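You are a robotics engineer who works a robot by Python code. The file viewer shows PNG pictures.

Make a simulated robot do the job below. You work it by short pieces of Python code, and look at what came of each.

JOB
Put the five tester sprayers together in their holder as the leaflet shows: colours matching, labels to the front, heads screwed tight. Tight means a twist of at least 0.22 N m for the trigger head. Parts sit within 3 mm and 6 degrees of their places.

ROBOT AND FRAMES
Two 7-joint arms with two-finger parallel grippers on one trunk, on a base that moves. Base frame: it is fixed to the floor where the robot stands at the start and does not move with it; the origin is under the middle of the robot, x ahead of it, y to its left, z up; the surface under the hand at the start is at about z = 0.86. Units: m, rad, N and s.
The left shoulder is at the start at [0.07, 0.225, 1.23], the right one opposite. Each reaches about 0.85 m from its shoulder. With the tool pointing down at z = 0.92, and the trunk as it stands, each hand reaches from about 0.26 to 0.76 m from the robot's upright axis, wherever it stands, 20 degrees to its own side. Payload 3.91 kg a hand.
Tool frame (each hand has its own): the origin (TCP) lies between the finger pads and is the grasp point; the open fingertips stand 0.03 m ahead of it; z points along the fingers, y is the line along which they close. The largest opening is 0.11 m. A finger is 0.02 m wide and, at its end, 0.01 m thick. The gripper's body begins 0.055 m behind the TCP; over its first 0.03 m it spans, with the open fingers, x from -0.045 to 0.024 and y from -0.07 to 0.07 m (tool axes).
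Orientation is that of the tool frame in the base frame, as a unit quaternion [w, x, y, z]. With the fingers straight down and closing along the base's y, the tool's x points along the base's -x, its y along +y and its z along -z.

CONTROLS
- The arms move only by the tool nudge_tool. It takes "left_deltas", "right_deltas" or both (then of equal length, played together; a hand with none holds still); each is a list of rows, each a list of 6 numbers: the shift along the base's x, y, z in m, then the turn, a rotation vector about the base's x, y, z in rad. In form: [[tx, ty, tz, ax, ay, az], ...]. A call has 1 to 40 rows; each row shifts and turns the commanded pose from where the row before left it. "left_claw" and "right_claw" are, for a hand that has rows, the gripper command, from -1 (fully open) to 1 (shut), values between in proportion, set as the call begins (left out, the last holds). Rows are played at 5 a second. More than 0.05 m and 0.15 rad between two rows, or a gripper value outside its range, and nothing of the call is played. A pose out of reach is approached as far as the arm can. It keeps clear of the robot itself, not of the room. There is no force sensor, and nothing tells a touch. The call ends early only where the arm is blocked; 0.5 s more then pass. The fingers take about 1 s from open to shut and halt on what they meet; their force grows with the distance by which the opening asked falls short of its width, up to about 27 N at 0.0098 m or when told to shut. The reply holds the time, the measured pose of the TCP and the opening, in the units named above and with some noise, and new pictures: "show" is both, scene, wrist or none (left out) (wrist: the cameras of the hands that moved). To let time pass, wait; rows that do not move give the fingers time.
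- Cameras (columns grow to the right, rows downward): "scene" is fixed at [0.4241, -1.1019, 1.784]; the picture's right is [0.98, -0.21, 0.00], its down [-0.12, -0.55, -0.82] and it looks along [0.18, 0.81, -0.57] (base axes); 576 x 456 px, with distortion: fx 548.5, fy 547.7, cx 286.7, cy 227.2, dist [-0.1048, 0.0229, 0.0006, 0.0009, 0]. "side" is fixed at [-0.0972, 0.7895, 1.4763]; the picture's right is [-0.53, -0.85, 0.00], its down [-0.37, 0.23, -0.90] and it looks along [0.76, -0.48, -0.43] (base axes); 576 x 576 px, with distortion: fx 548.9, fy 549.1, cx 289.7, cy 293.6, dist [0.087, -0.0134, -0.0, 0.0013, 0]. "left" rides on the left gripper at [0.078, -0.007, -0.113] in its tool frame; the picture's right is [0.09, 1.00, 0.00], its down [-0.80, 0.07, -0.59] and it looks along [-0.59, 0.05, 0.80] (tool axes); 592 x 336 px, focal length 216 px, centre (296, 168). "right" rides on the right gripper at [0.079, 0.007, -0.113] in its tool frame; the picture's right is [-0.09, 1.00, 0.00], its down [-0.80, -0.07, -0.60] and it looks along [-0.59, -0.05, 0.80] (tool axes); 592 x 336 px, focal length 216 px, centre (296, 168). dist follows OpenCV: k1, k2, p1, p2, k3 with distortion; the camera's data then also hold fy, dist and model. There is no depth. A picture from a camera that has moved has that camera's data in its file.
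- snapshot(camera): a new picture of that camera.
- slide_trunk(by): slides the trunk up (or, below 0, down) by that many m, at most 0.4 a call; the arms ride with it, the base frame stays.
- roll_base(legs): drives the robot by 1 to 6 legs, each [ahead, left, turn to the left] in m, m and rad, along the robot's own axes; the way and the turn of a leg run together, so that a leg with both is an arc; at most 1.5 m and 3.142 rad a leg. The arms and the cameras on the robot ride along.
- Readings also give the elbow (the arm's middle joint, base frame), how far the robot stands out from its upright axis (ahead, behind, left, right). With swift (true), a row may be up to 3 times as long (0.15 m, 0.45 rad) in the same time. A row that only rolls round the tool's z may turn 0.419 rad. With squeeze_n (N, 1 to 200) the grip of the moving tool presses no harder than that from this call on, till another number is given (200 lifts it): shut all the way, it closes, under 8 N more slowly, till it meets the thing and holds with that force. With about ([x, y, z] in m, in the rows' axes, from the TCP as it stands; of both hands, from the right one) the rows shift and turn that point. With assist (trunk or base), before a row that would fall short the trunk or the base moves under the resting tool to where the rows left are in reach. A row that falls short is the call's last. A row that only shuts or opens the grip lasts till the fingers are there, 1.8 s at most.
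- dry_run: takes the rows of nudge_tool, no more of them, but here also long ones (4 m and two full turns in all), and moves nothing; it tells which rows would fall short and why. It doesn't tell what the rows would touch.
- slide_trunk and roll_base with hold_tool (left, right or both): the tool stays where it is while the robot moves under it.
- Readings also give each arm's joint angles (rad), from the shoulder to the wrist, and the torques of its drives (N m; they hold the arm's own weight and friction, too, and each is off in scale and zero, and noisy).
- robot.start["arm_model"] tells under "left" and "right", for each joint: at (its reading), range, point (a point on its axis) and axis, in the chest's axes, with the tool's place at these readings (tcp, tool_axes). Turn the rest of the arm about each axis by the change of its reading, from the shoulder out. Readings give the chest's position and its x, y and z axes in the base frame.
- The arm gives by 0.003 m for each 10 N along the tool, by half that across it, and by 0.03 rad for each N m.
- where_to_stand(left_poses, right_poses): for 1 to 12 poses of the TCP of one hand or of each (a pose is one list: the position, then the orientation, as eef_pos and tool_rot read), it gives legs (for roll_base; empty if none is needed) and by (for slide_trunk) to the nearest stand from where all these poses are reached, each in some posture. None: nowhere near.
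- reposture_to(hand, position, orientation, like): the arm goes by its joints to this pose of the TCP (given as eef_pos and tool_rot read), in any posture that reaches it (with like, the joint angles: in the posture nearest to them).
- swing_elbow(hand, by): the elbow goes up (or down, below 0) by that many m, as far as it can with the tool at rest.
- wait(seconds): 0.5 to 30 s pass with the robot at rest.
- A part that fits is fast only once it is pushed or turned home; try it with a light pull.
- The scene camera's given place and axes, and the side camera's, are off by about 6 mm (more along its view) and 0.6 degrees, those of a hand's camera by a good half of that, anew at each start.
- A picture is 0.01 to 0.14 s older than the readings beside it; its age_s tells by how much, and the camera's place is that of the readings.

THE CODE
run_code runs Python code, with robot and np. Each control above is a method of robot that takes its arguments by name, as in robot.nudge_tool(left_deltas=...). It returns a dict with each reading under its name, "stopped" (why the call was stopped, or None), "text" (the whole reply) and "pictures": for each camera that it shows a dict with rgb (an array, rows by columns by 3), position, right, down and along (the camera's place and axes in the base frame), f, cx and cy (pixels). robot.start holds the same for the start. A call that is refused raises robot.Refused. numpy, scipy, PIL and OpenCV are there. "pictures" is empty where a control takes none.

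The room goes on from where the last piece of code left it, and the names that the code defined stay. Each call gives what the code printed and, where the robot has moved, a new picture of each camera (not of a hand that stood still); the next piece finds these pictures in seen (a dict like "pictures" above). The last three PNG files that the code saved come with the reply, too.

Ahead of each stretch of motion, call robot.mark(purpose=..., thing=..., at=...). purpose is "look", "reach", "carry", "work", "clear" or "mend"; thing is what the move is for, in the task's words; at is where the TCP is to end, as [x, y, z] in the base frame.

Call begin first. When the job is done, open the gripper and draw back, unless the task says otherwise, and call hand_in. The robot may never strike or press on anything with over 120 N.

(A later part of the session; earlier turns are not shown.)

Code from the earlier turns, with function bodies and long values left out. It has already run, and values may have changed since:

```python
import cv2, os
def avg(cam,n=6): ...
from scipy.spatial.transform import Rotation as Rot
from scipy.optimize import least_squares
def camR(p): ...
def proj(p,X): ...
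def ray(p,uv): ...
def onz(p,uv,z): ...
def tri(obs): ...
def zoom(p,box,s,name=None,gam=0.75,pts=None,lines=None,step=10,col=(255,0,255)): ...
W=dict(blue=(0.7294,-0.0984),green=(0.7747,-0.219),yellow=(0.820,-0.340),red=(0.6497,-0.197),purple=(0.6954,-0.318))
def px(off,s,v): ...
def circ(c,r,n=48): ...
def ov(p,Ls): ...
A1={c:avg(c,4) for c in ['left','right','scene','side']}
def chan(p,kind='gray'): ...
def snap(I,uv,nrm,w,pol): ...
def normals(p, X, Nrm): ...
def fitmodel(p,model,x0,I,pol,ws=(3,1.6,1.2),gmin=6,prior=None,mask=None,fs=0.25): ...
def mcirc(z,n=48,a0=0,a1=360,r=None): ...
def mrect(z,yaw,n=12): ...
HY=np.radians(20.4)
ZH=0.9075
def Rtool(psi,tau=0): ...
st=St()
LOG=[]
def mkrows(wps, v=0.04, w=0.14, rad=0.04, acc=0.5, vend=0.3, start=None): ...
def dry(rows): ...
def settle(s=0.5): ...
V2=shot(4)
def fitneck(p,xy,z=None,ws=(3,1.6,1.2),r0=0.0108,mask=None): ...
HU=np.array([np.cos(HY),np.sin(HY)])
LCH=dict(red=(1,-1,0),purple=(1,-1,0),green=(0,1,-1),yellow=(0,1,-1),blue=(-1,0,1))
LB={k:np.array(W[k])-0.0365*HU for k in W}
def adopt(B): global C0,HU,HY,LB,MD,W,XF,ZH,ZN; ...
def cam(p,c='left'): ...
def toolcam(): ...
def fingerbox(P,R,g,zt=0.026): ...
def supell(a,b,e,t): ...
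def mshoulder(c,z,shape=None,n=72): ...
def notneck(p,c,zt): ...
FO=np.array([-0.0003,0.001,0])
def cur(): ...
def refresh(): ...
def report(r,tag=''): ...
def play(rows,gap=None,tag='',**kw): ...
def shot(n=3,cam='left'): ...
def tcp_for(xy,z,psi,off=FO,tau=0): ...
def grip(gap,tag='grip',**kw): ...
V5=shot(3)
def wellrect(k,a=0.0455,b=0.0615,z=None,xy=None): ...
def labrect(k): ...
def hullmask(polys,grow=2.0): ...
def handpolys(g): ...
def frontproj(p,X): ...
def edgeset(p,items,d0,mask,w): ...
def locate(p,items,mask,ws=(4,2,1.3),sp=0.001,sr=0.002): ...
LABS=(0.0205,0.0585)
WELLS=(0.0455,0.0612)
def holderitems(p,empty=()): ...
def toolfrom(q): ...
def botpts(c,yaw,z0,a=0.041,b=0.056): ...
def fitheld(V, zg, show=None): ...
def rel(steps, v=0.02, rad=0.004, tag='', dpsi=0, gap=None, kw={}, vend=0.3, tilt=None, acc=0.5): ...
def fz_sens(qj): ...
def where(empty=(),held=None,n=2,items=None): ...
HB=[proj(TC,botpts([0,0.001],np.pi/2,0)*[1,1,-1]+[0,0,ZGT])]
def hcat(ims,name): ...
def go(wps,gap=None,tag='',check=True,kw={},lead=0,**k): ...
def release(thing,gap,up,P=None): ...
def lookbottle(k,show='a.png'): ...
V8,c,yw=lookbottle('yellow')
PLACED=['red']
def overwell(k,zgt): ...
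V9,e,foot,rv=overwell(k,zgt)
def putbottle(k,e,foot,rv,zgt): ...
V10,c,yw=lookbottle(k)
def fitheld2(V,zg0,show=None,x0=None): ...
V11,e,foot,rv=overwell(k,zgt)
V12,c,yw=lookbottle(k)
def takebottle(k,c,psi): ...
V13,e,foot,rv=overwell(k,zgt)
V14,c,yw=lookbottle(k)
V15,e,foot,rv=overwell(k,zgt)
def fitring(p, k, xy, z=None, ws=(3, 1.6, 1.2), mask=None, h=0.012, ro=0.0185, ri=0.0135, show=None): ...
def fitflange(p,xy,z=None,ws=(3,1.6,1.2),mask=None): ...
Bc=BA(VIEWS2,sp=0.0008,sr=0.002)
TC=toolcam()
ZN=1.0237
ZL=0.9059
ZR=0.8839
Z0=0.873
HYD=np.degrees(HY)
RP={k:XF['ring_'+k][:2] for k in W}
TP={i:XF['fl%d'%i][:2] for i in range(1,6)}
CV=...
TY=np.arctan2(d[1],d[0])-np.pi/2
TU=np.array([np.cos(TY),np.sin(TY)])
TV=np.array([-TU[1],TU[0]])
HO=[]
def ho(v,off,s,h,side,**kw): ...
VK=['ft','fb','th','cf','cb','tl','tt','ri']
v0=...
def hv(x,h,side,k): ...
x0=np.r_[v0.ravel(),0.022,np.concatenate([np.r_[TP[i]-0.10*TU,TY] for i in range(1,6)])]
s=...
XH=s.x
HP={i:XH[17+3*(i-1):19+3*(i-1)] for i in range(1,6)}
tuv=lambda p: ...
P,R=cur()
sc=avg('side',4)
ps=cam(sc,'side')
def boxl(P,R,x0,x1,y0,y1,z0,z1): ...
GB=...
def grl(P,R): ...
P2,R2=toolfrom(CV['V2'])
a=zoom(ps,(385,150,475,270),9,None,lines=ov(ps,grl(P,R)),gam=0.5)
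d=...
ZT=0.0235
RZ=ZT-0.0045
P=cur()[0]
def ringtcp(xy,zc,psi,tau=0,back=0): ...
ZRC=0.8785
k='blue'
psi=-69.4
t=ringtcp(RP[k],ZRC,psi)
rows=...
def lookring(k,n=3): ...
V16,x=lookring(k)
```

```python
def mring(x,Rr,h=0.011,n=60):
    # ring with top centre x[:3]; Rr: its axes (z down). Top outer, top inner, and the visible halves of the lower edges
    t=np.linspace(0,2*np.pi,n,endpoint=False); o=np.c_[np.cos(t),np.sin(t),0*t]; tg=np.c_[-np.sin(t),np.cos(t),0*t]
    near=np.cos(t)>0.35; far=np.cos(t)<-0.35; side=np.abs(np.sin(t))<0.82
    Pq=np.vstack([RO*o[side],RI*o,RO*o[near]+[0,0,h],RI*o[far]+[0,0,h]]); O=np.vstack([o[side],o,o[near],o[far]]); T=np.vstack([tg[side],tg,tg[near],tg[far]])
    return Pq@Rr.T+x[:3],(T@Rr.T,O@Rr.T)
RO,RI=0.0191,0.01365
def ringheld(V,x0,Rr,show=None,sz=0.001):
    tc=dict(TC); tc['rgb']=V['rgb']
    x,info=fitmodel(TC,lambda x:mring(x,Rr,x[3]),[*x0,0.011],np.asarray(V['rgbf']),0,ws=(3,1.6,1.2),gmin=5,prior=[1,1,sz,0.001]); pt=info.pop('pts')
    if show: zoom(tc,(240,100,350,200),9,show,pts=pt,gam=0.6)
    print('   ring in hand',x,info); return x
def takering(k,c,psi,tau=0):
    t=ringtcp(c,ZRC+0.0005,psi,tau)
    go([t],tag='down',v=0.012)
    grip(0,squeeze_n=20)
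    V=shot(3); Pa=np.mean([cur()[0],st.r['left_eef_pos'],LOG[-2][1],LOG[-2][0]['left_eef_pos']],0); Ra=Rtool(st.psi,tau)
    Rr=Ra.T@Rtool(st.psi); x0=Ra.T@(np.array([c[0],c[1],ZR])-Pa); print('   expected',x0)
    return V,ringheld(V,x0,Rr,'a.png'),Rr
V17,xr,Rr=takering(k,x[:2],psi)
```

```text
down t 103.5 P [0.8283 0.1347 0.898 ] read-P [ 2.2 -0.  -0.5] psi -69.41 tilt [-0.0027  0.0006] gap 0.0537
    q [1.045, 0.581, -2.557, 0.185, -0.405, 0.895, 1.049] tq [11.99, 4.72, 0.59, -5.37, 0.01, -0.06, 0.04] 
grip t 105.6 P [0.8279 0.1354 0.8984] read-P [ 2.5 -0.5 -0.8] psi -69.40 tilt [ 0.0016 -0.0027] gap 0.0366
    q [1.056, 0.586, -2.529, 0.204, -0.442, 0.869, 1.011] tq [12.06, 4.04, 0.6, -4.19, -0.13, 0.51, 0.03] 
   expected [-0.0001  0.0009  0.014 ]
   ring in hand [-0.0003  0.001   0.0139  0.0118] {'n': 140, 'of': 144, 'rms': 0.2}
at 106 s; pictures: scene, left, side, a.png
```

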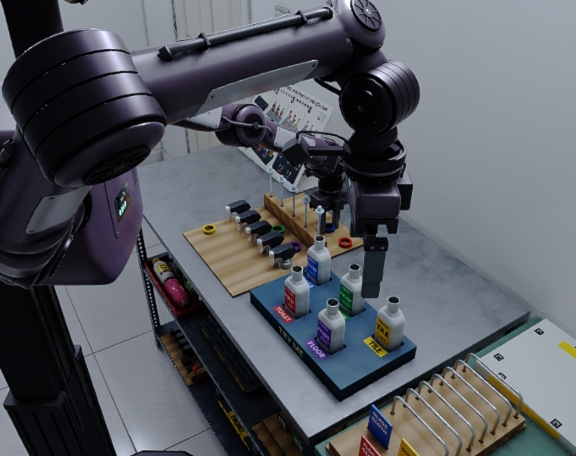

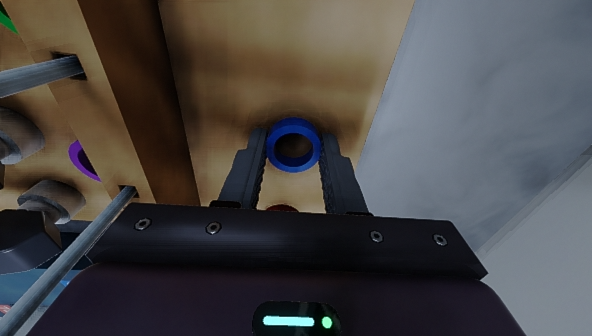

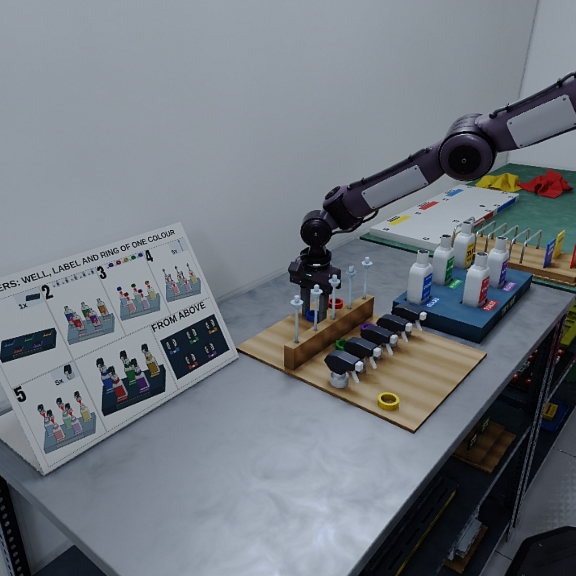

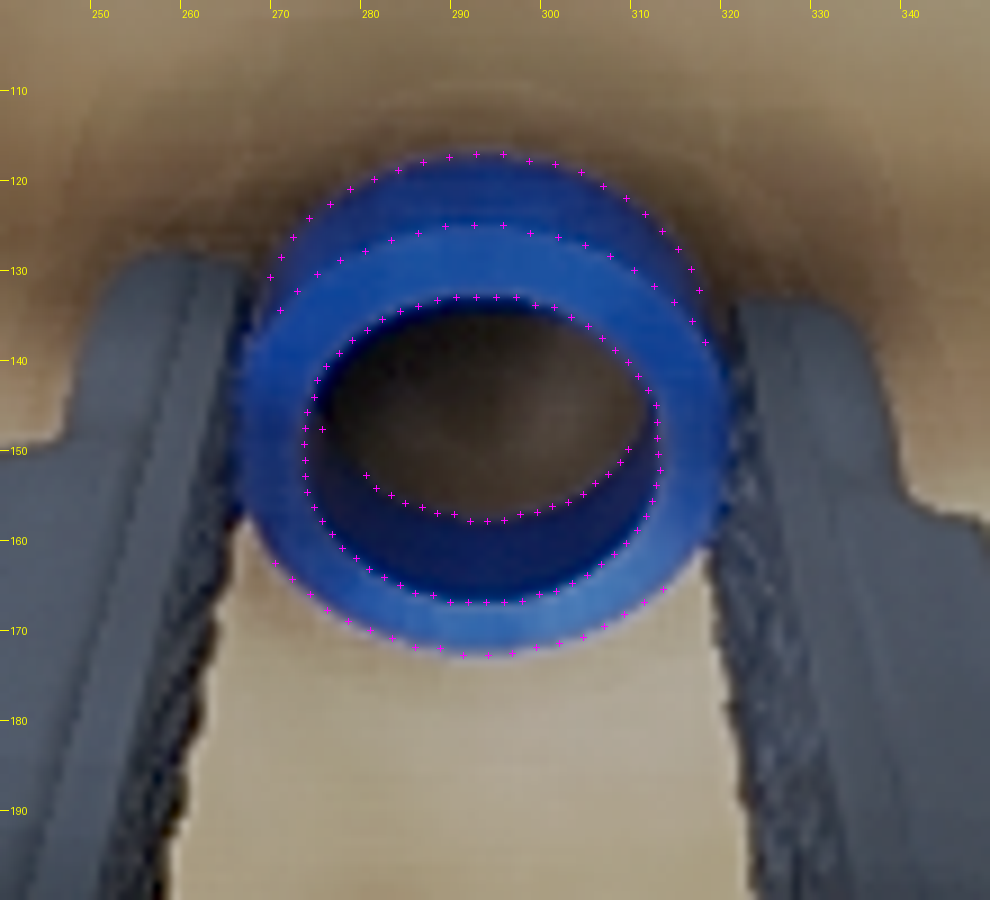

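```python
def ringover(k,xr,psi,tau,h): return tcp_for(W[k],ZN+h+0.012,psi,np.array(xr[:3]),tau)
P=cur()[0]; t=ringover(k,xr,psi,0,0.022)
robot.mark(purpose='carry',thing='blue ring',at=[float(x) for x in ringover(k,xr,psi,0,-0.026)[:3]])
go([(P[0],P[1],1.095,psi),(t[0],t[1],1.09,psi),t],rad=[0.05,0.018],tag='over neck')
settle(0.5)
V18=shot(3); xr=ringheld(V18,xr[:3],Rr)
zoom(cam(V18),(100,0,500,220),4,'a.png',lines=ov(cam(V18),sum([[circ([*W[b],ZN],0.0125),labrect(b)] for b in W],[])),gam=0.8)
zoom(V18,(250,70,340,180),10,'b.png',gam=0.9)
```

```text
over neck t 108.7 P [ 0.7291 -0.0954  1.072 ] read-P [ 0.7 -1.8  0.2] psi -68.95 tilt [-0.0026 -0.0023] gap 0.0366
    q [1.707, 1.037, -2.04, 1.724, -1.206, 0.01, 1.251] tq [11.39, -0.32, 8.28, -0.31, -0.02, -0.1, -0.03] 
wait t 109.2 P [ 0.7293 -0.0956  1.0721] read-P [ 0.6 -1.9  0.3] psi -68.97 tilt [-0.0019 -0.0023] gap 0.0366
    q [1.707, 1.037, -2.04, 1.723, -1.206, 0.01, 1.251] tq [11.17, -1.02, 8.35, -0.21, -0.15, -0.01, 0.02] 
   ring in hand [-0.0002  0.001   0.0137  0.0117] {'n': 130, 'of': 144, 'rms': 0.26}
at 109 s; pictures: scene, left, side, a.png, b.png
```

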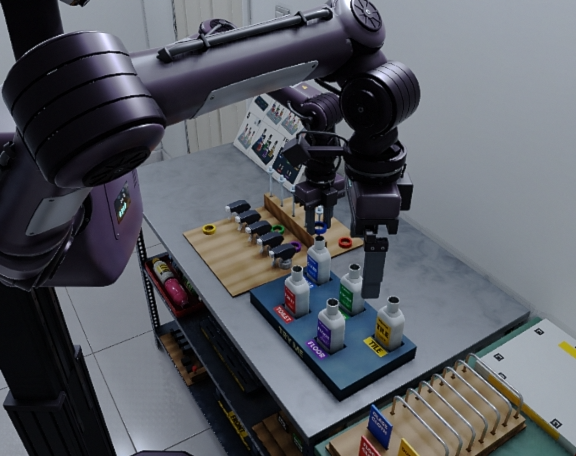

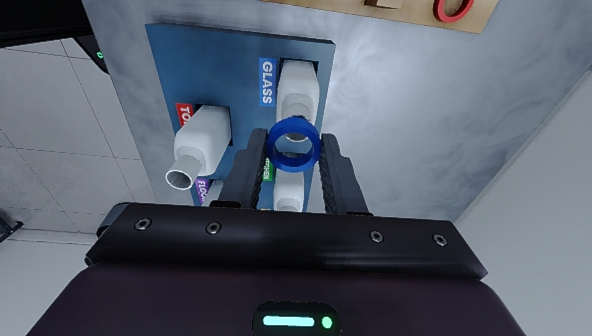

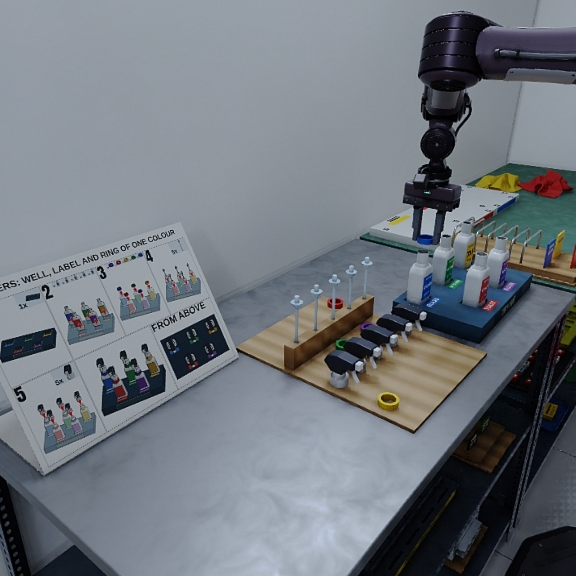

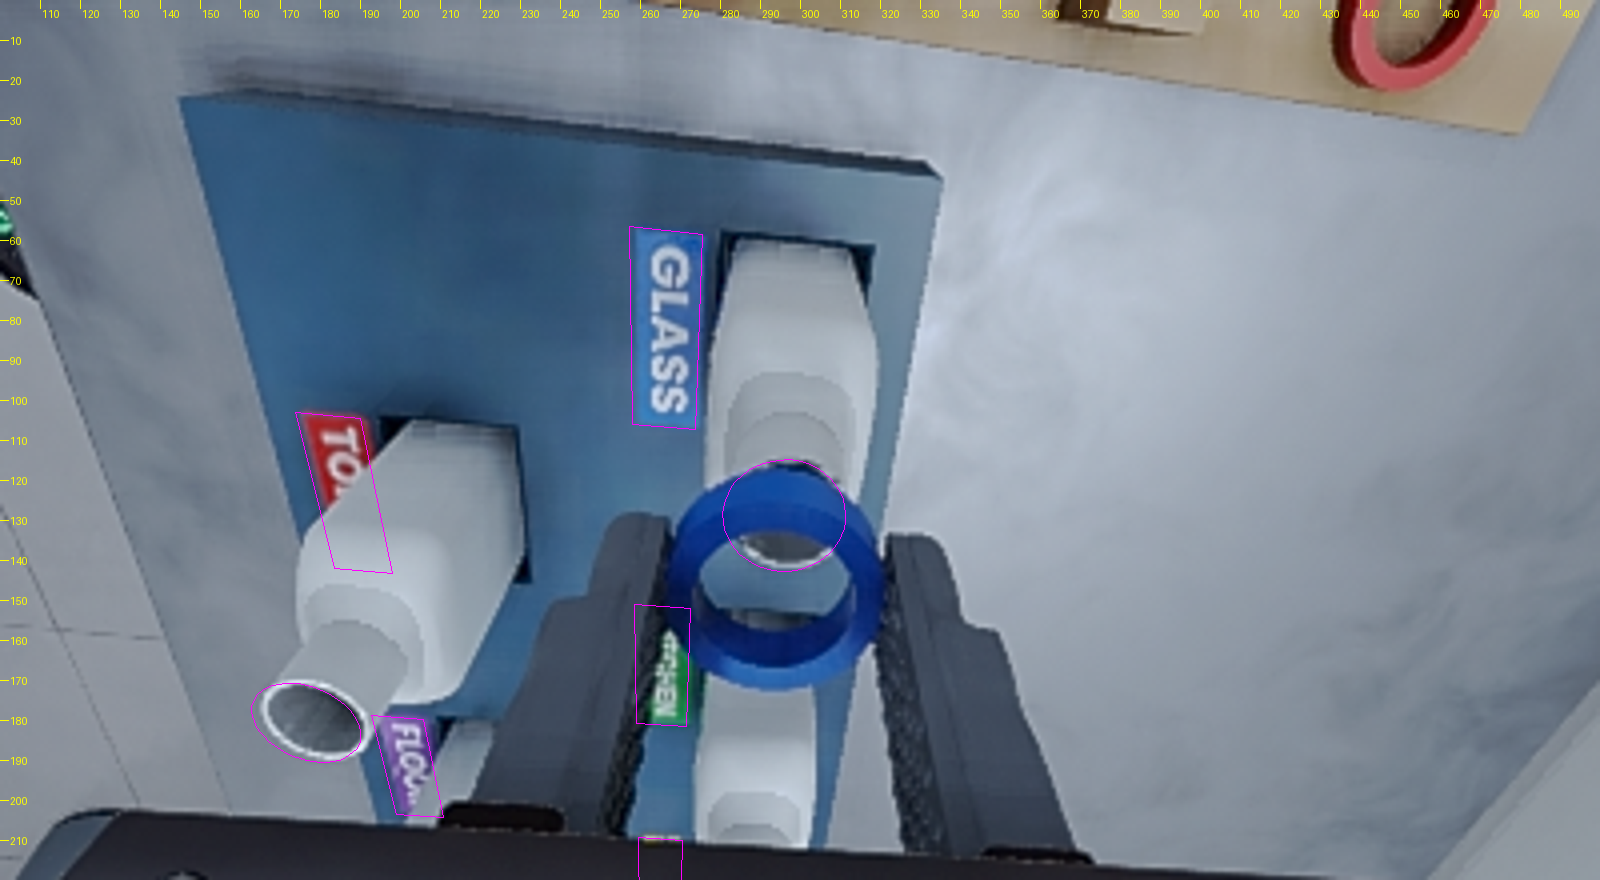

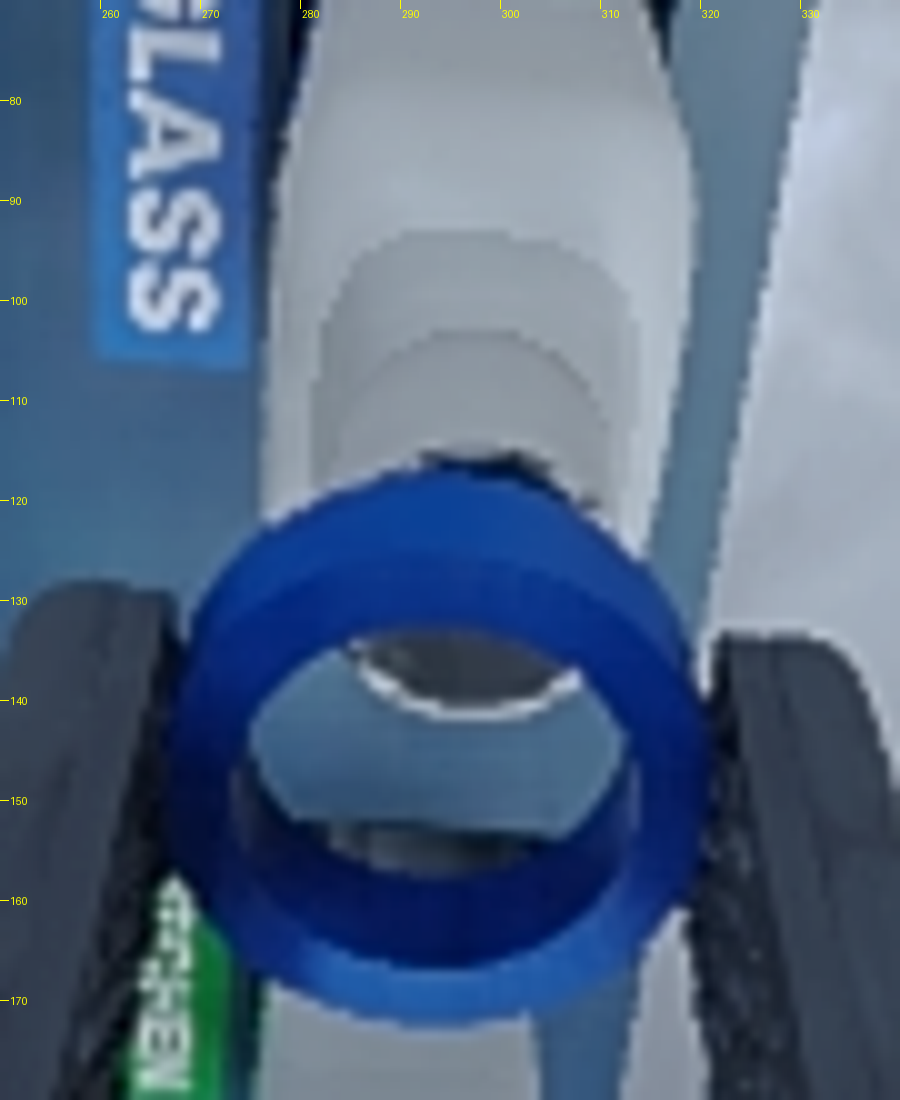

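```python
# neck foot and shoulder outline, from the clear views
for nm,V_,b,yaw in (('V8',V8,'yellow',42),('V10',V10,'purple',117.5),('V12',V12,'green',72.9),('V14',V14,'blue',-125.8)):
    p=CV[nm]; x,info=fitneck(p,XF['neck_'+b][:2]); c=x[:2]; d=p['position'][:2]-c; a=np.degrees(np.arctan2(d[1],d[0]))
    xo,io=fitmodel(p,mcirc(ZN,24,a+120,a+240),[*c,0.0125],chan(p),-1,ws=(1.2,1),prior=[1e-5,1e-5,1])
    t=np.radians(np.linspace(a-70,a+70,30)); o=np.c_[np.cos(t),np.sin(t),0*t]; tg=np.c_[-np.sin(t),np.cos(t),0*t]
    y,i2=fitmodel(p,lambda y:(np.array([c[0],c[1],y[0]])+0.0125*o,(tg,o)),[ZN-0.026],chan(p),1,ws=(2,1.2),gmin=1.5)
    z,i3=fitmodel(p,mshoulder(c,y[0]),[np.radians(yaw)/100,0.0296,0.0412,0.0032],chan(p),1,ws=(2,1.2),gmin=1.5,prior=[1,0.002,0.002,0.0005],mask=notneck(p,c,ZN))
    print(nm,'ri',x[2],'ro',xo[2],'neck length',ZN-y[0],i2['n'],i2['rms'],'shoulder',z[1:],i3['n'],i3['rms'])
HC=np.mean([XF['hold_'+c][:2] for c in('FL','FR','BL','BR')],0); HS=[(XF['hold_BL']-XF['hold_FL'])[:2]@HU,np.linalg.norm(XF['hold_FL']-XF['hold_FR'])]; print(HC,HS)
def botmask(p): return [frontproj(p,botpts(W[b],HY,Z0)) for b in PLACED]
E=[]
for V_,emp,pl,extra in ((V2,list(W),[],[]),(A1['left'],list(W),[],[]),(V5,list(W),[],HB),(V9,['yellow','purple'],['red'],HB),(V11,['purple','green'],['red','yellow'],HB),(V13,['green'],['red','yellow','purple'],HB),(V15,['blue'],['red','yellow','purple','green'],HB),(V12,['blue','green'],['red','yellow','purple'],[])):
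    p=cam(V_); mk=hullmask(handpolys(V_['read']['left_finger_gap'])+extra+[frontproj(p,botpts(W[b],HY,Z0)) for b in pl])
    q=locate(p,holderitems(V_,emp),mk)[0]
    X,(T,O)=mrect(ZH,HY,40)([*HC,*HS]); uv,n=normals(q,X,(T,O)); d,g=snap(np.asarray(V_['rgbf']),uv,n,2,0); ok=(g>8)&mk(uv)&((X-q['position'])@camR(q)[2]>0.03)
    off=np.array([(onz(q,uv[i]+n[i]*d[i],ZH)-X[i])@O[i] if ok[i] else np.nan for i in range(len(X))]).reshape(4,40)
    E.append([np.nanmedian(r_)*1000 if np.isfinite(r_).sum()>5 else np.nan for r_ in off]); print(np.round(E[-1],2))
print(np.nanmedian(E,0))
```

```text
V8 ri 0.01109431463085062 ro 0.012662180403623133 neck length 0.025909798454117894 30 0.27 shoulder [0.0296 0.0416 0.0031] 39 0.25
V10 ri 0.011025570383828776 ro 0.012676740151686716 neck length 0.02559718703093583 30 0.26 shoulder [0.0296 0.042  0.0031] 38 0.23
V12 ri 0.010959039304340883 ro 0.012617125822643176 neck length 0.0251472833275862 30 0.16 shoulder [0.0292 0.0419 0.0033] 38 0.18
V14 ri 0.010951507857243373 ro 0.012532684545944014 neck length 0.02579535025571933 27 0.3 shoulder [0.0295 0.0411 0.0031] 39 0.28
[ 0.7175 -0.2402] [np.float64(0.20884020625052313), np.float64(0.35890637204047593)]
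[0.32 0.56 0.01 1.61]
[0.25  nan 0.24 0.36]
[0.4  0.66 2.39  nan]
[0.11 0.63  nan 0.33]
[0.4 0.7 nan nan]
[0.33 0.81  nan  nan]
[ 0.2   0.94 -0.08   nan]
[ 0.32  1.2  -0.23   nan]
[0.3209 0.7029 0.0084 0.3649]
at 109 s; pictures: none, as the robot has not moved
```

```python
Em=np.nanmedian(E,0)/1000; HV=np.array([-HU[1],HU[0]])
HC=HC+HU*(Em[0]-Em[1])/2+HV*(Em[2]-Em[3])/2; HS=[HS[0]+Em[0]+Em[1],HS[1]+Em[2]+Em[3]]
NL=0.0256; NP={k:W[k].copy() for k in W}
def holderitems(p,empty=()):
    it=[(*mrect(ZL,HY,16)([*LB[k],*LABS]),chan(p,LCH[k]),-1,3,1.0) for k in W]
    it+=[(*mrect(ZH,HY,12)([*W[k],*WELLS]),chan(p,'b'),1,4,0.4) for k in empty]
    it+=[(*mrect(ZH,HY,50)([*HC,*HS]),np.asarray(p['rgbf']),0,8,0.7)]
    return it
def ringpoly(xr,Rr): return proj(TC,np.vstack([circ([0,0,dz],RO) for dz in(0,0.012)])@Rr.T+xr[:3])
def ringfree(xr,Rr):
    outer=hullmask([ringpoly(xr,Rr)],1.2); ins=[proj(TC,circ([0,0,dz],RI-0.001)@Rr.T+xr[:3]).astype(np.float32) for dz in(0,0.012)]
    return lambda uv:outer(uv)|np.array([all(cv2.pointPolygonTest(c_,(float(u),float(v)),False)>0 for c_ in ins) for u,v in uv])
def neckfit(q,V,c0,mask,ws=(3,1.6,1.2),rim=True):
    d=q['position'][:2]-c0; a=np.degrees(np.arctan2(d[1],d[0])); I=chan(V); x=np.array(c0,float)
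    tt=np.linspace(0,2*np.pi,72,endpoint=False)
    def parts(x):
        out=[(*mcirc(ZN-NL,30,a-70,a+70,r=0.0125)(x),1,1.5,0.7,0),(*mshoulder(x,ZN-NL,shape=(0.0295,0.0416,3.15))([HY/100]),1,1.5,0.7,1)]
        if rim: out+=[(*mcirc(ZN,60,r=0.011)(x),1,8,1.0,0),(*mcirc(ZN,30,a+110,a+250,r=0.0126)(x),-1,8,1.0,0)]
        return out
    for w in ws:
        TG=[];NN=[];OK=[];WT=[]
        for X,Nn,pol,gm,wt,sh in parts(x):
            uv,n=normals(q,X,Nn); dd,g=snap(I,uv,n,w,pol); ok=(g>gm)&mask(uv)&mask(uv+n*dd[:,None])
            if sh: ok&=notneck(q,x,ZN)(uv)
            TG.append(uv+n*dd[:,None]);NN.append(n);OK.append(ok);WT.append(np.full(len(ok),wt))
        TG,NN,OK,WT=map(np.concatenate,(TG,NN,OK,WT))
        s=least_squares(lambda x:(((proj(q,np.vstack([p_[0] for p_ in parts(x)]))-TG)*NN).sum(1)*WT)[OK],x,loss='cauchy',f_scale=max(.25,w/5),x_scale=1e-3); x=s.x
    inl=np.abs(s.fun)<0.6
    return x,dict(n=int(inl.sum()),of=int(OK.sum()),rms=round(float(np.sqrt(np.mean(s.fun[inl]**2))),2)),TG[OK][inl]
def ringaim(k,V,xr,Rr,rim=True,show='a.png'):
    p=cam(V); hp=handpolys(st.r['left_finger_gap'])
    q,info,pts=locate(p,holderitems(V),hullmask(hp+[ringpoly(xr,Rr)]+botmask(p))); Pt,Rt=toolfrom(q)
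    print('   located',Pt,np.round(Rot.from_matrix(Rt@Rtool(st.psi,st.tau).T).as_rotvec(),4),info)
    hm=hullmask(hp,1); rf=ringfree(xr,Rr)
    c,i2,pt2=neckfit(q,V,NP[k],lambda uv:hm(uv)&rf(uv),rim=rim)
    low=Pt+Rt@(xr[:3]+Rr@[0,0,0.012]); ax=Rt@Rr[:,2]
    print('   neck',c,'vs well',(c-W[k])*1000,'vs last',(c-NP[k])*1000,i2,'\n   ring bottom',low,'lean',ax[:2],'to neck mm',(c-low[:2])*1000,'height',round((low[2]-ZN)*1000,1))
    if show: zoom(q,(190,30,400,200),6,show,pts=np.vstack([pts,pt2]))
    return c,low,ax
c,low,ax=ringaim(k,V18,xr,Rr)
```

```text
located [ 0.7282 -0.0958  1.0732] [-0.0023 -0.0012  0.0003] {'n': 199, 'of': 199, 'rms': 0.19, 'd': array([-0.9243,  0.4625, -1.0486,  0.0993, -0.8089, -0.951 ])}
   neck [ 0.7323 -0.0957] vs well [-0.2149  0.2607] vs last [-0.2149  0.2607] {'n': 105, 'of': 107, 'rms': 0.21} 
   ring bottom [ 0.7292 -0.0957  1.0475] lean [ 0.0012 -0.0023] to neck mm [ 3.0556 -0.0094] height 23.8
at 109 s; pictures: a.png
```

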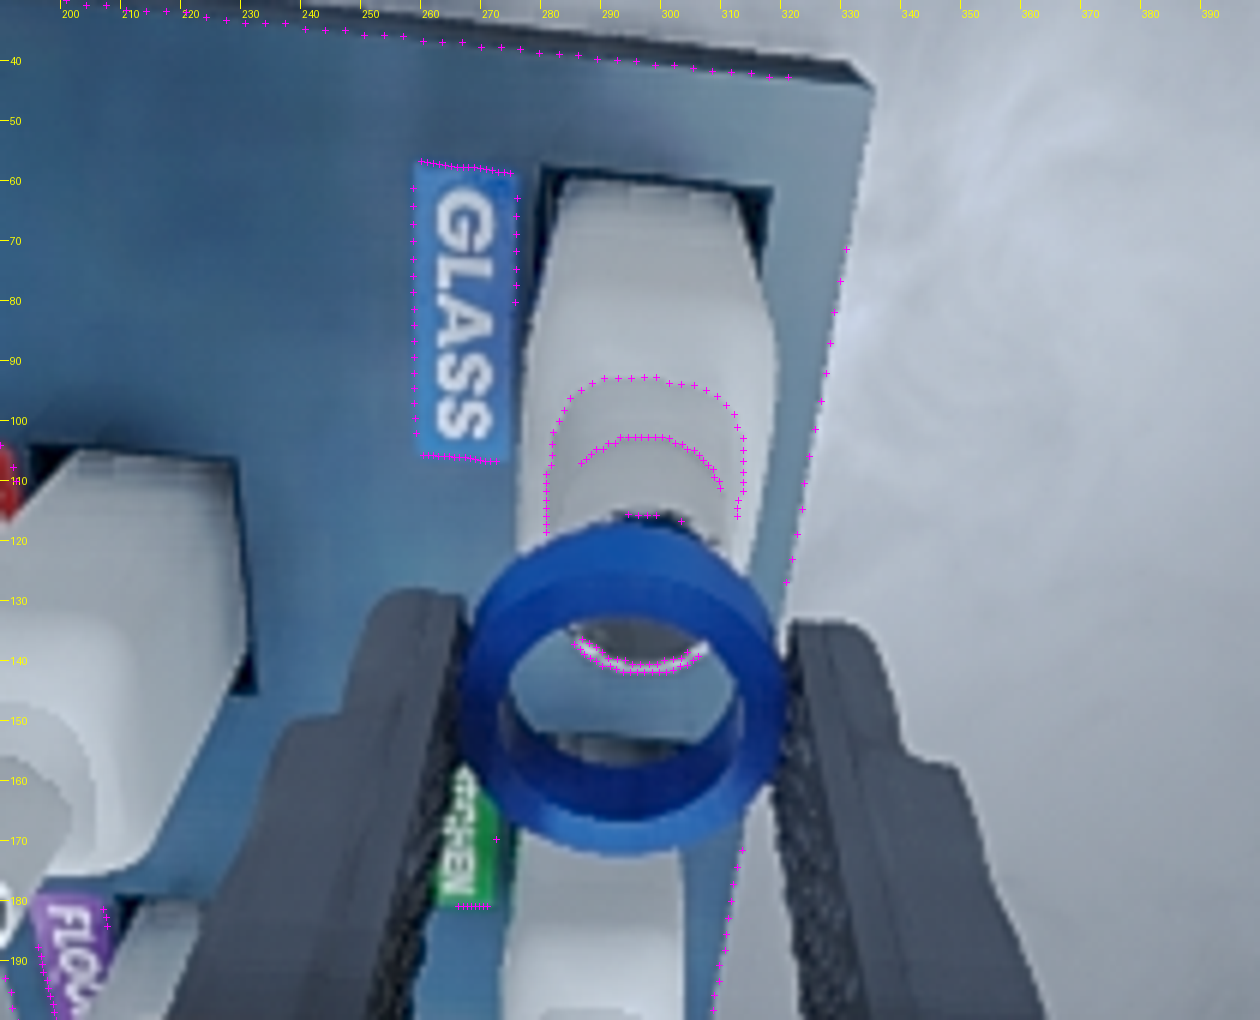

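```python
NP[k]=c; e=c-low[:2]; h=low[2]-ZN
rel([(e[0],e[1],-(h-0.003)*0.6),(e[0],e[1],-(h-0.003))],v=0.01,tag='close')
V19=shot(3); c,low,ax=ringaim(k,V19,xr,Rr)
```

```text
close t 110.3 P [ 0.7316 -0.0954  1.0523] read-P [ 2.  -1.5 -0.4] psi -68.96 tilt [-0.0003 -0.0013] gap 0.0366
    q [1.644, 1.005, -2.053, 1.669, -1.145, -0.005, 1.23] tq [11.79, 0.11, 8.64, -0.13, -0.16, -0.1, 0.06] 
   located [ 0.7318 -0.0954  1.052 ] [-0.0006 -0.002   0.0002] {'n': 197, 'of': 197, 'rms': 0.18, 'd': array([ 0.1148, -0.1975,  0.2548, -0.5754,  0.5115,  0.1226])}
   neck [ 0.7321 -0.096 ] vs well [-0.4031  0.0119] vs last [-0.1882 -0.2488] {'n': 60, 'of': 76, 'rms': 0.26} 
   ring bottom [ 0.7329 -0.0953  1.0263] lean [ 0.002  -0.0006] to neck mm [-0.7892 -0.7244] height 2.6
at 110 s; pictures: scene, left, side, a.png
```

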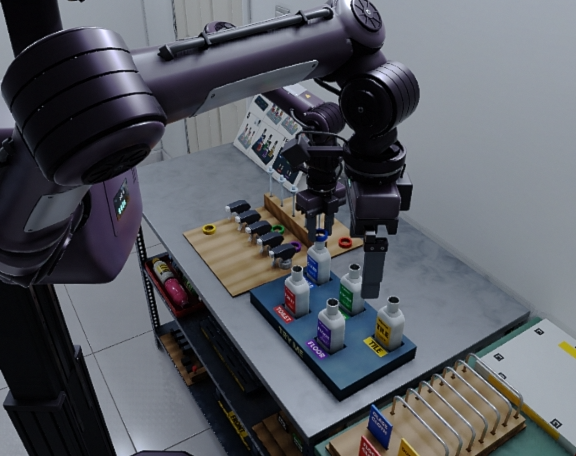

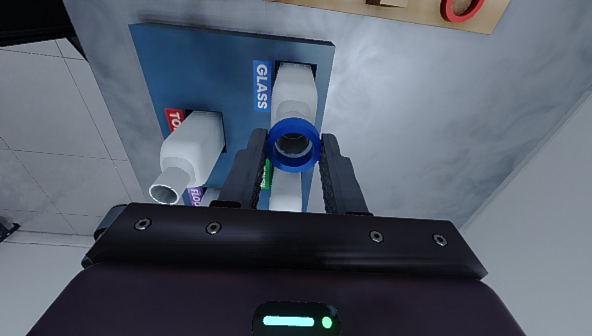

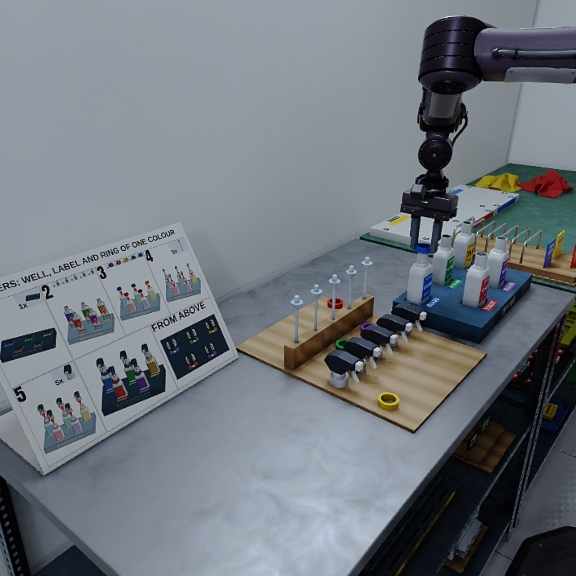

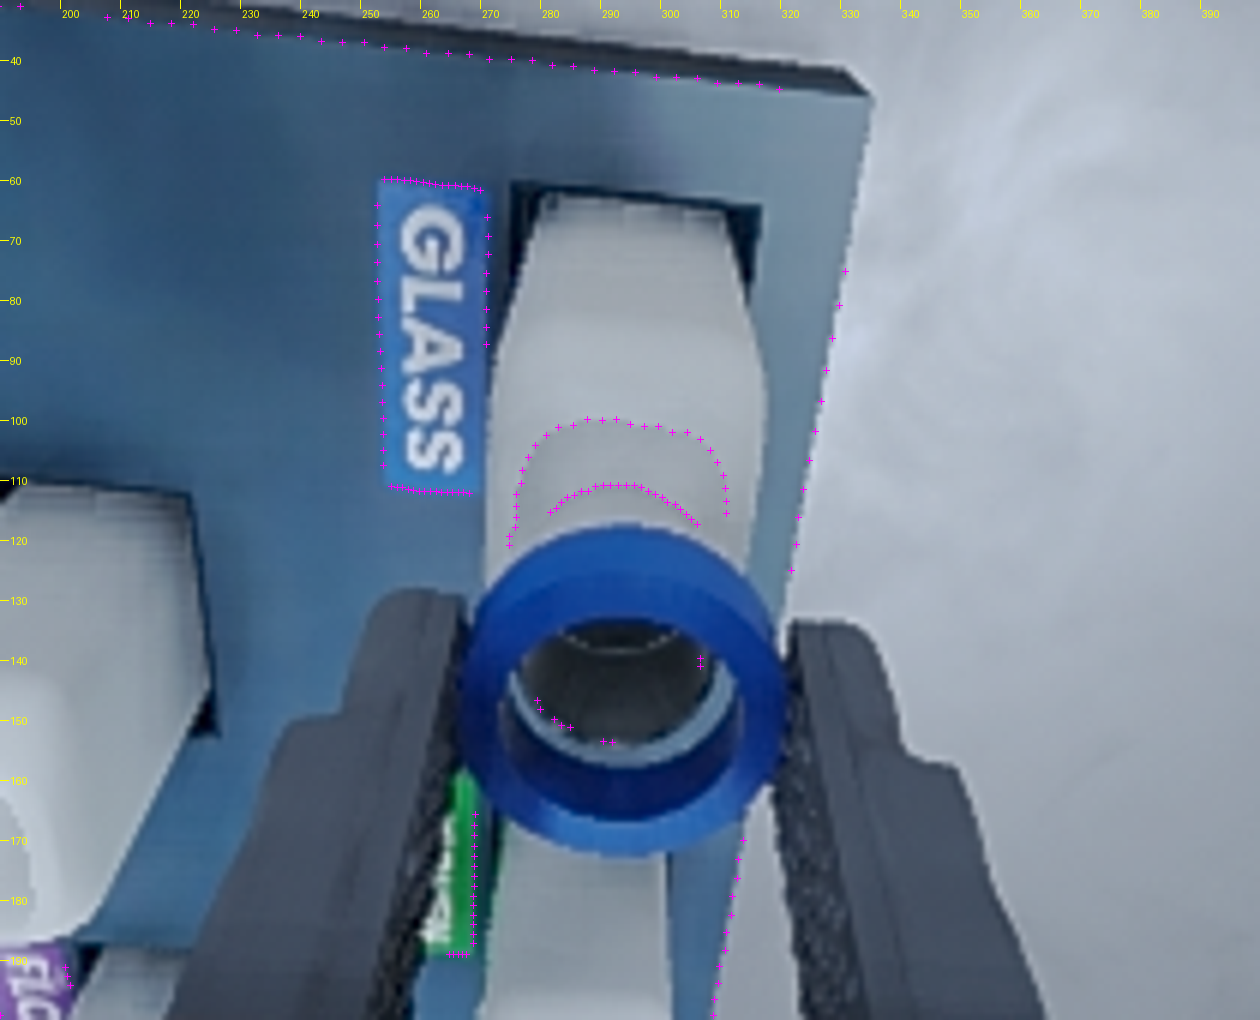

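```python
e=(c+NP[k])/2-low[:2]; h=low[2]-ZN
rel([(e[0],e[1],-0.0015),(e[0],e[1],-h-0.008)],v=0.004,rad=0.001,tag='enter')
V20=shot(2); xr2=ringheld(V20,xr[:3],Rr); c,low,ax=ringaim(k,V20,xr,Rr,rim=False)
```

```text
enter t 111.5 P [ 0.7329 -0.0968  1.0419] read-P [ 0.8 -1.5 -0.7] psi -69.04 tilt [-0.0025 -0.0013] gap 0.0366
    q [1.62, 0.991, -2.054, 1.649, -1.122, -0.012, 1.227] tq [11.38, -0.2, 8.06, -0.46, -0.07, -0.11, 0.06] 
   ring in hand [-0.0004  0.0009  0.0139  0.0115] {'n': 125, 'of': 144, 'rms': 0.25}
   located [ 0.7325 -0.0967  1.0415] [-0.0021 -0.0011  0.0011] {'n': 189, 'of': 189, 'rms': 0.19, 'd': array([-0.3209, -0.3954,  0.2071,  0.4416,  0.6328, -0.9191])}
   neck [ 0.7322 -0.0956] vs well [-0.2637  0.4281] vs last [-0.0488  0.1674] {'n': 43, 'of': 44, 'rms': 0.24} 
   ring bottom [ 0.7336 -0.0966  1.0158] lean [ 0.0011 -0.0021] to neck mm [-1.3242  1.0465] height -7.9
at 112 s; pictures: scene, left, side, a.png
```

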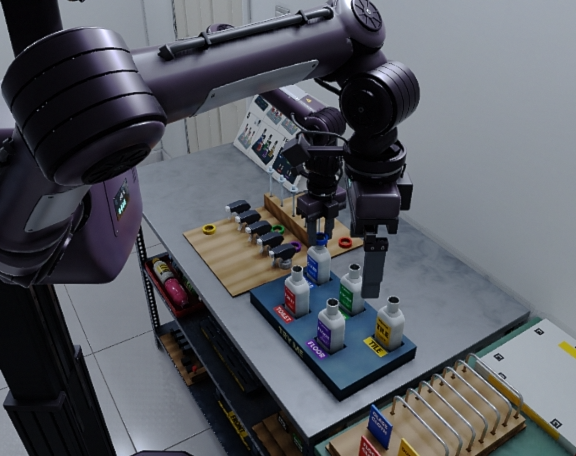

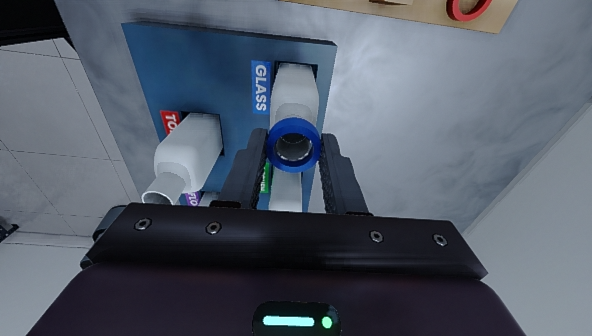

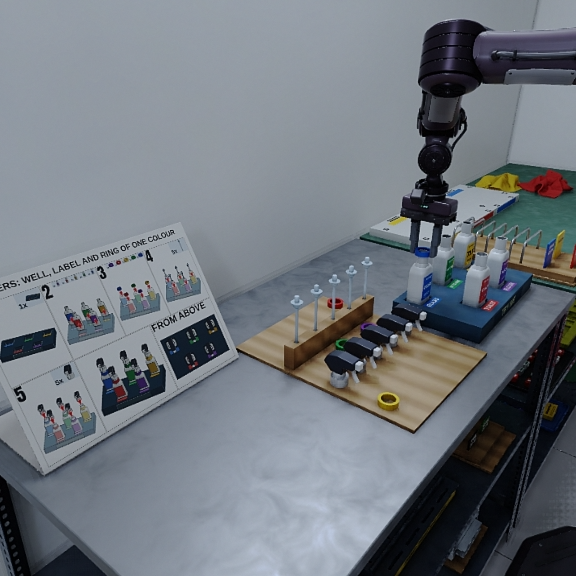

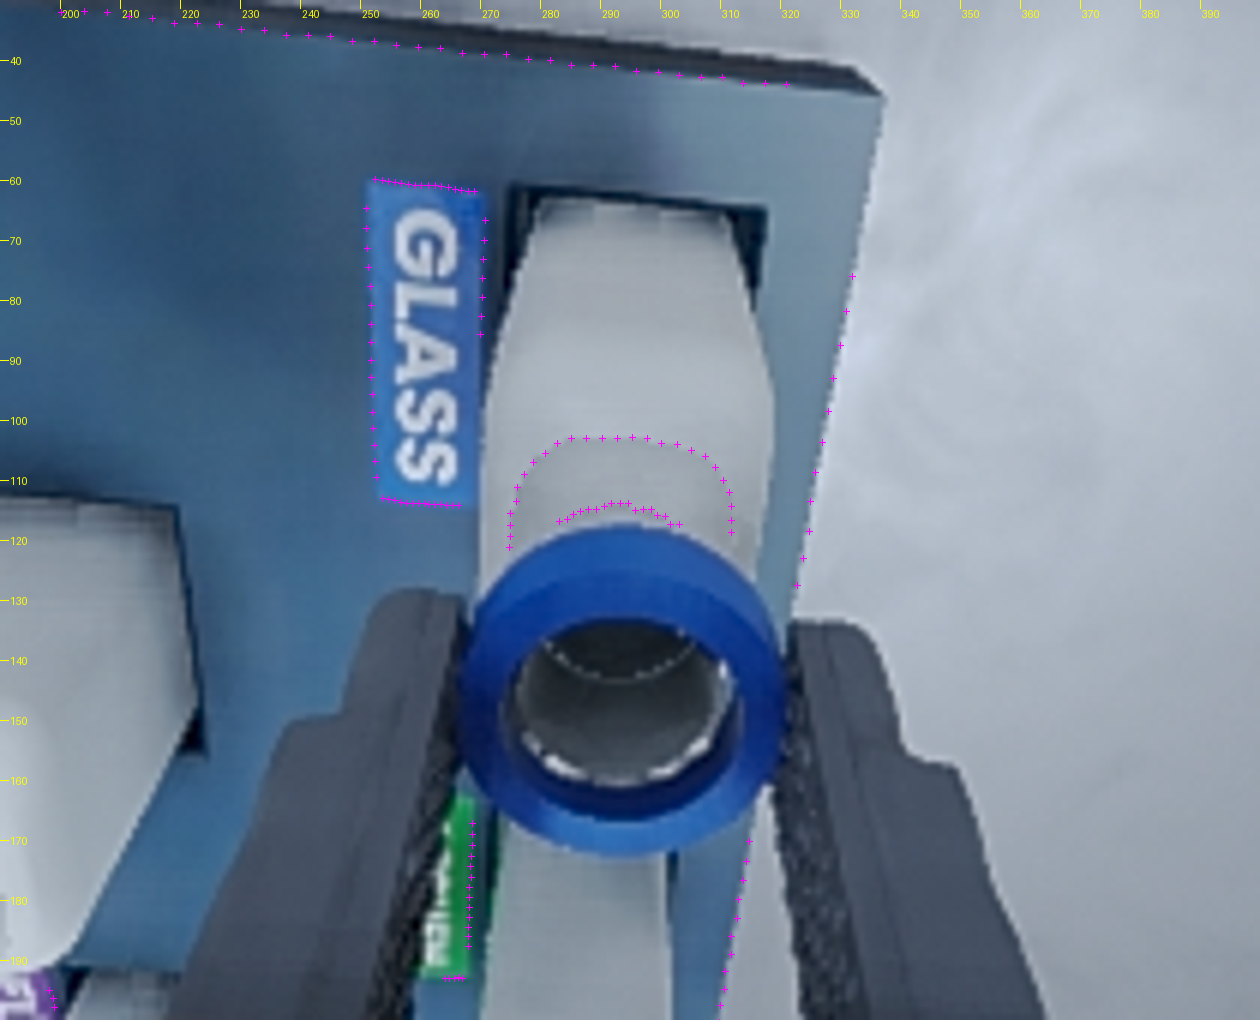

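```python
robot.mark(purpose='work',thing='blue ring',at=[0.7315,-0.096,1.0238])
e=(c-low[:2])*0.8; h=low[2]-(ZN-NL)
rel([(e[0],e[1],-0.006),(e[0],e[1],-h-0.003)],v=0.006,tag='seat')
V21=shot(2); xr2=ringheld(V21,xr[:3],Rr); c,low,ax=ringaim(k,V21,xr,Rr,rim=False)
```

```text
seat t 113.0 P [ 0.7334 -0.0958  1.0204] read-P [-0.1 -1.8  0.5] psi -68.89 tilt [-0.0011 -0.0026] gap 0.0366
    q [1.569, 0.976, -2.061, 1.616, -1.075, -0.028, 1.215] tq [11.17, -0.29, 7.85, -0.3, -0.01, -0.04, 0.02] 
   ring in hand [0.001  0.0009 0.0111 0.0113] {'n': 103, 'of': 144, 'rms': 0.28}
   located [ 0.7313 -0.0956  1.0203] [-0.0012 -0.0024 -0.0001] {'n': 164, 'of': 164, 'rms': 0.2, 'd': array([-1.7254, -0.9418, -0.612 , -0.0339, -0.2941, -0.0408])}
numpy/_core/fromnumeric.py:3860: RuntimeWarning: Mean of empty slice.
  return _methods._mean(a, axis=axis, dtype=dtype,
numpy/_core/_methods.py:144: RuntimeWarning: invalid value encountered in scalar divide
  ret = ret.dtype.type(ret / rcount)
   neck [ 0.7323 -0.0957] vs well [-0.2149  0.2607] vs last [0. 0.] {'n': 0, 'of': 0, 'rms': nan} 
   ring bottom [ 0.7324 -0.0954  0.9946] lean [ 0.0024 -0.0012] to neck mm [-0.0893 -0.3191] height -29.1
at 113 s; pictures: scene, left, side, a.png
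```

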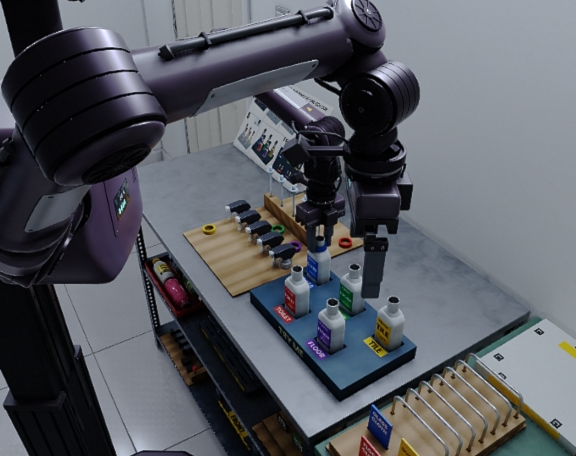

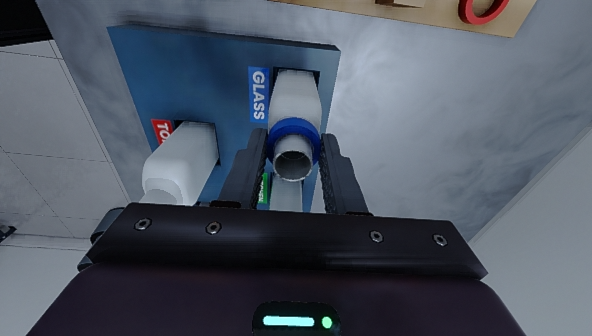

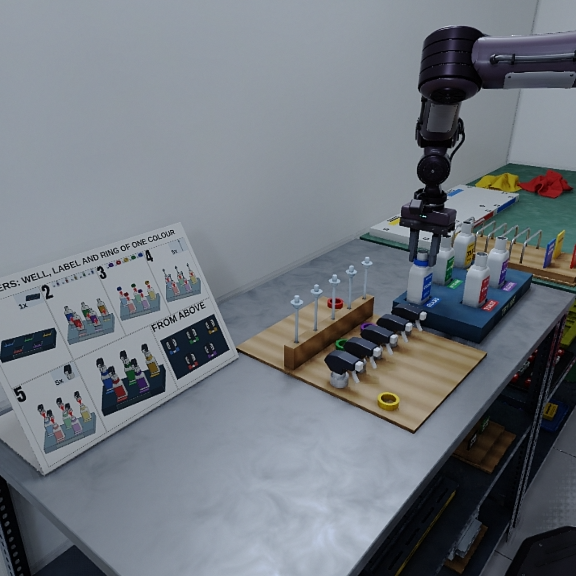

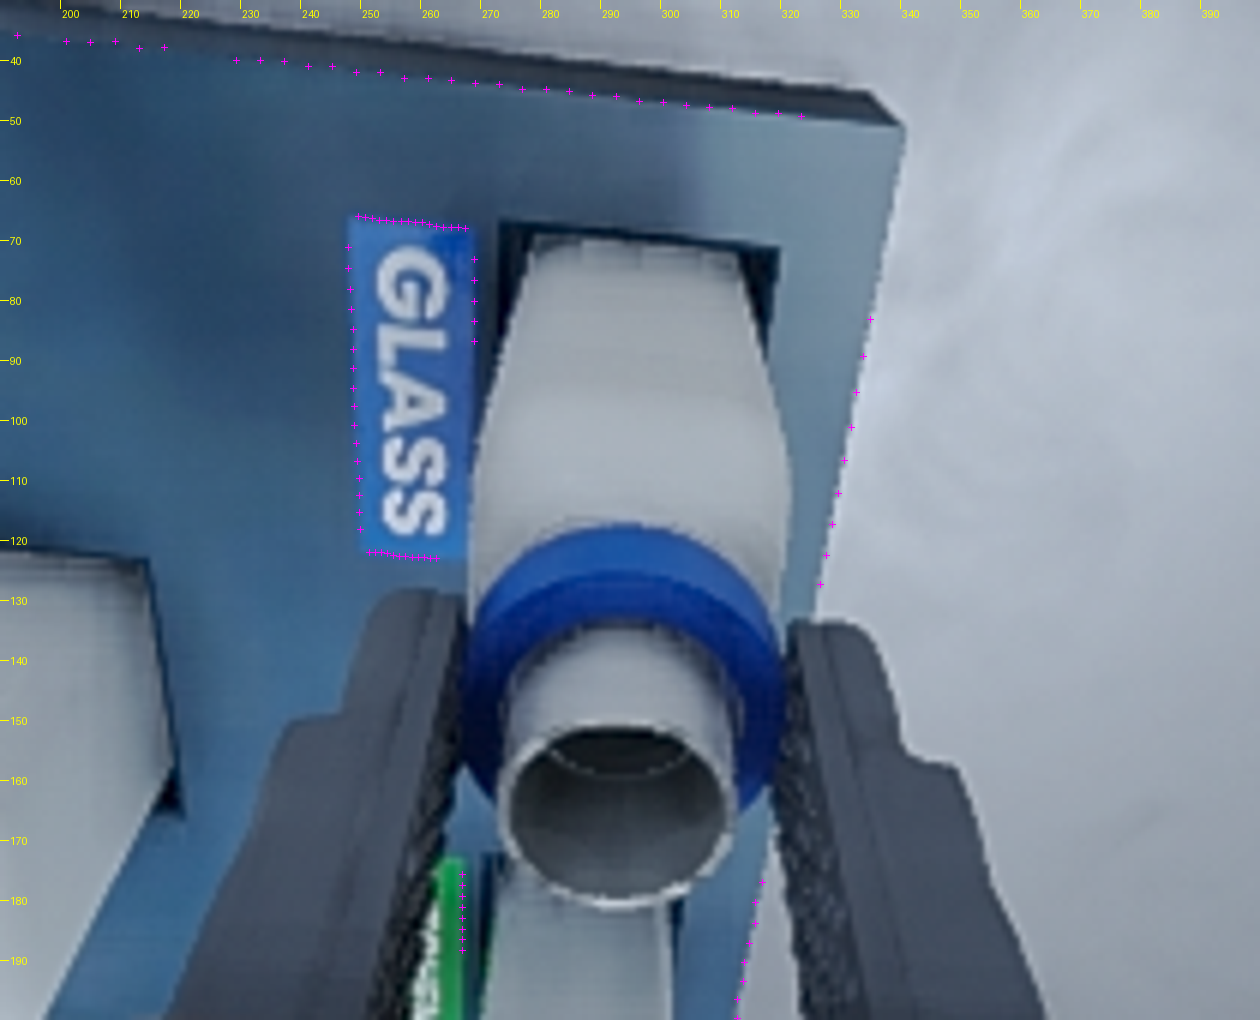

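```python
def m3(r,n=60,a0=0,a1=360):
    t=np.radians(np.linspace(a0,a1,n,endpoint=False)); o=np.c_[np.cos(t),np.sin(t),0*t]; tg=np.c_[-np.sin(t),np.cos(t),0*t]
    return lambda x:(np.array(x[:3])+r*o,(tg,o))
p=cam(V21); hp=handpolys(0.0366); q21=locate(p,holderitems(V21),hullmask(hp+[ringpoly(xr,Rr)]+botmask(p)))[0]
x,info=fitmodel(q21,m3(0.011),[*NP[k],ZN],chan(V21),1,ws=(4,2,1.2)); pt=info.pop('pts'); print('rim 3D',x,info)
x,info=fitneck(q21,NP[k],ws=(4,2,1.2)); info.pop('pts'); print('rim at ZN',x,info)
p=cam(V18); q18=locate(p,holderitems(V18),hullmask(hp+[ringpoly(xr,Rr)]+botmask(p)))[0]
CSd=cam(avg('side',5),'side'); CSc=cam(avg('scene',5),'scene')
for b in W:
    obs=[]
    for q_ in (CSd,CSc)+((q18,) if b=='red' else ()):
        x,info=fitneck(q_,W[b]); obs.append((q_,proj(q_,[x[0],x[1],ZN])))
    print(b,tri(obs),W[b])
zoom(q21,(250,90,340,200),10,'a.png',pts=pt,lines=ov(q21,[circ([*NP[k],ZN],0.011)]))
zoom(CSd,(395,215,450,300),14,'b.png',lines=ov(CSd,[circ([*NP[k],ZN-NL],0.019),circ([*NP[k],ZN],0.0125)]))
```

```text
rim 3D [ 0.7317 -0.0948  1.0252] {'n': 60, 'of': 60, 'rms': 0.15}
rim at ZN [ 0.7321 -0.0958  0.0112] {'n': 48, 'of': 48, 'rms': 0.17}
blue (array([ 0.7327, -0.0955,  1.0233]), [array([0.2, 0.3]), array([ 0.2, -0.3])]) [ 0.7325 -0.096 ]
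green (array([ 0.7785, -0.2176,  1.0234]), [array([0., 0.]), array([ 0., -0.])]) [ 0.7783 -0.2174]
yellow (array([ 0.8237, -0.3374,  1.0229]), [array([0.1, 0.2]), array([ 0.2, -0.2])]) [ 0.8239 -0.3388]
red (array([ 0.6531, -0.1952,  1.0234]), [array([0., 0.]), array([ 0., -0.]), array([0., 0.])]) [ 0.6526 -0.1956]
purple (array([ 0.6986, -0.3165,  1.0234]), [array([0.1, 0.1]), array([ 0.1, -0.1])]) [ 0.6983 -0.3169]
at 113 s; pictures: a.png, b.png
```

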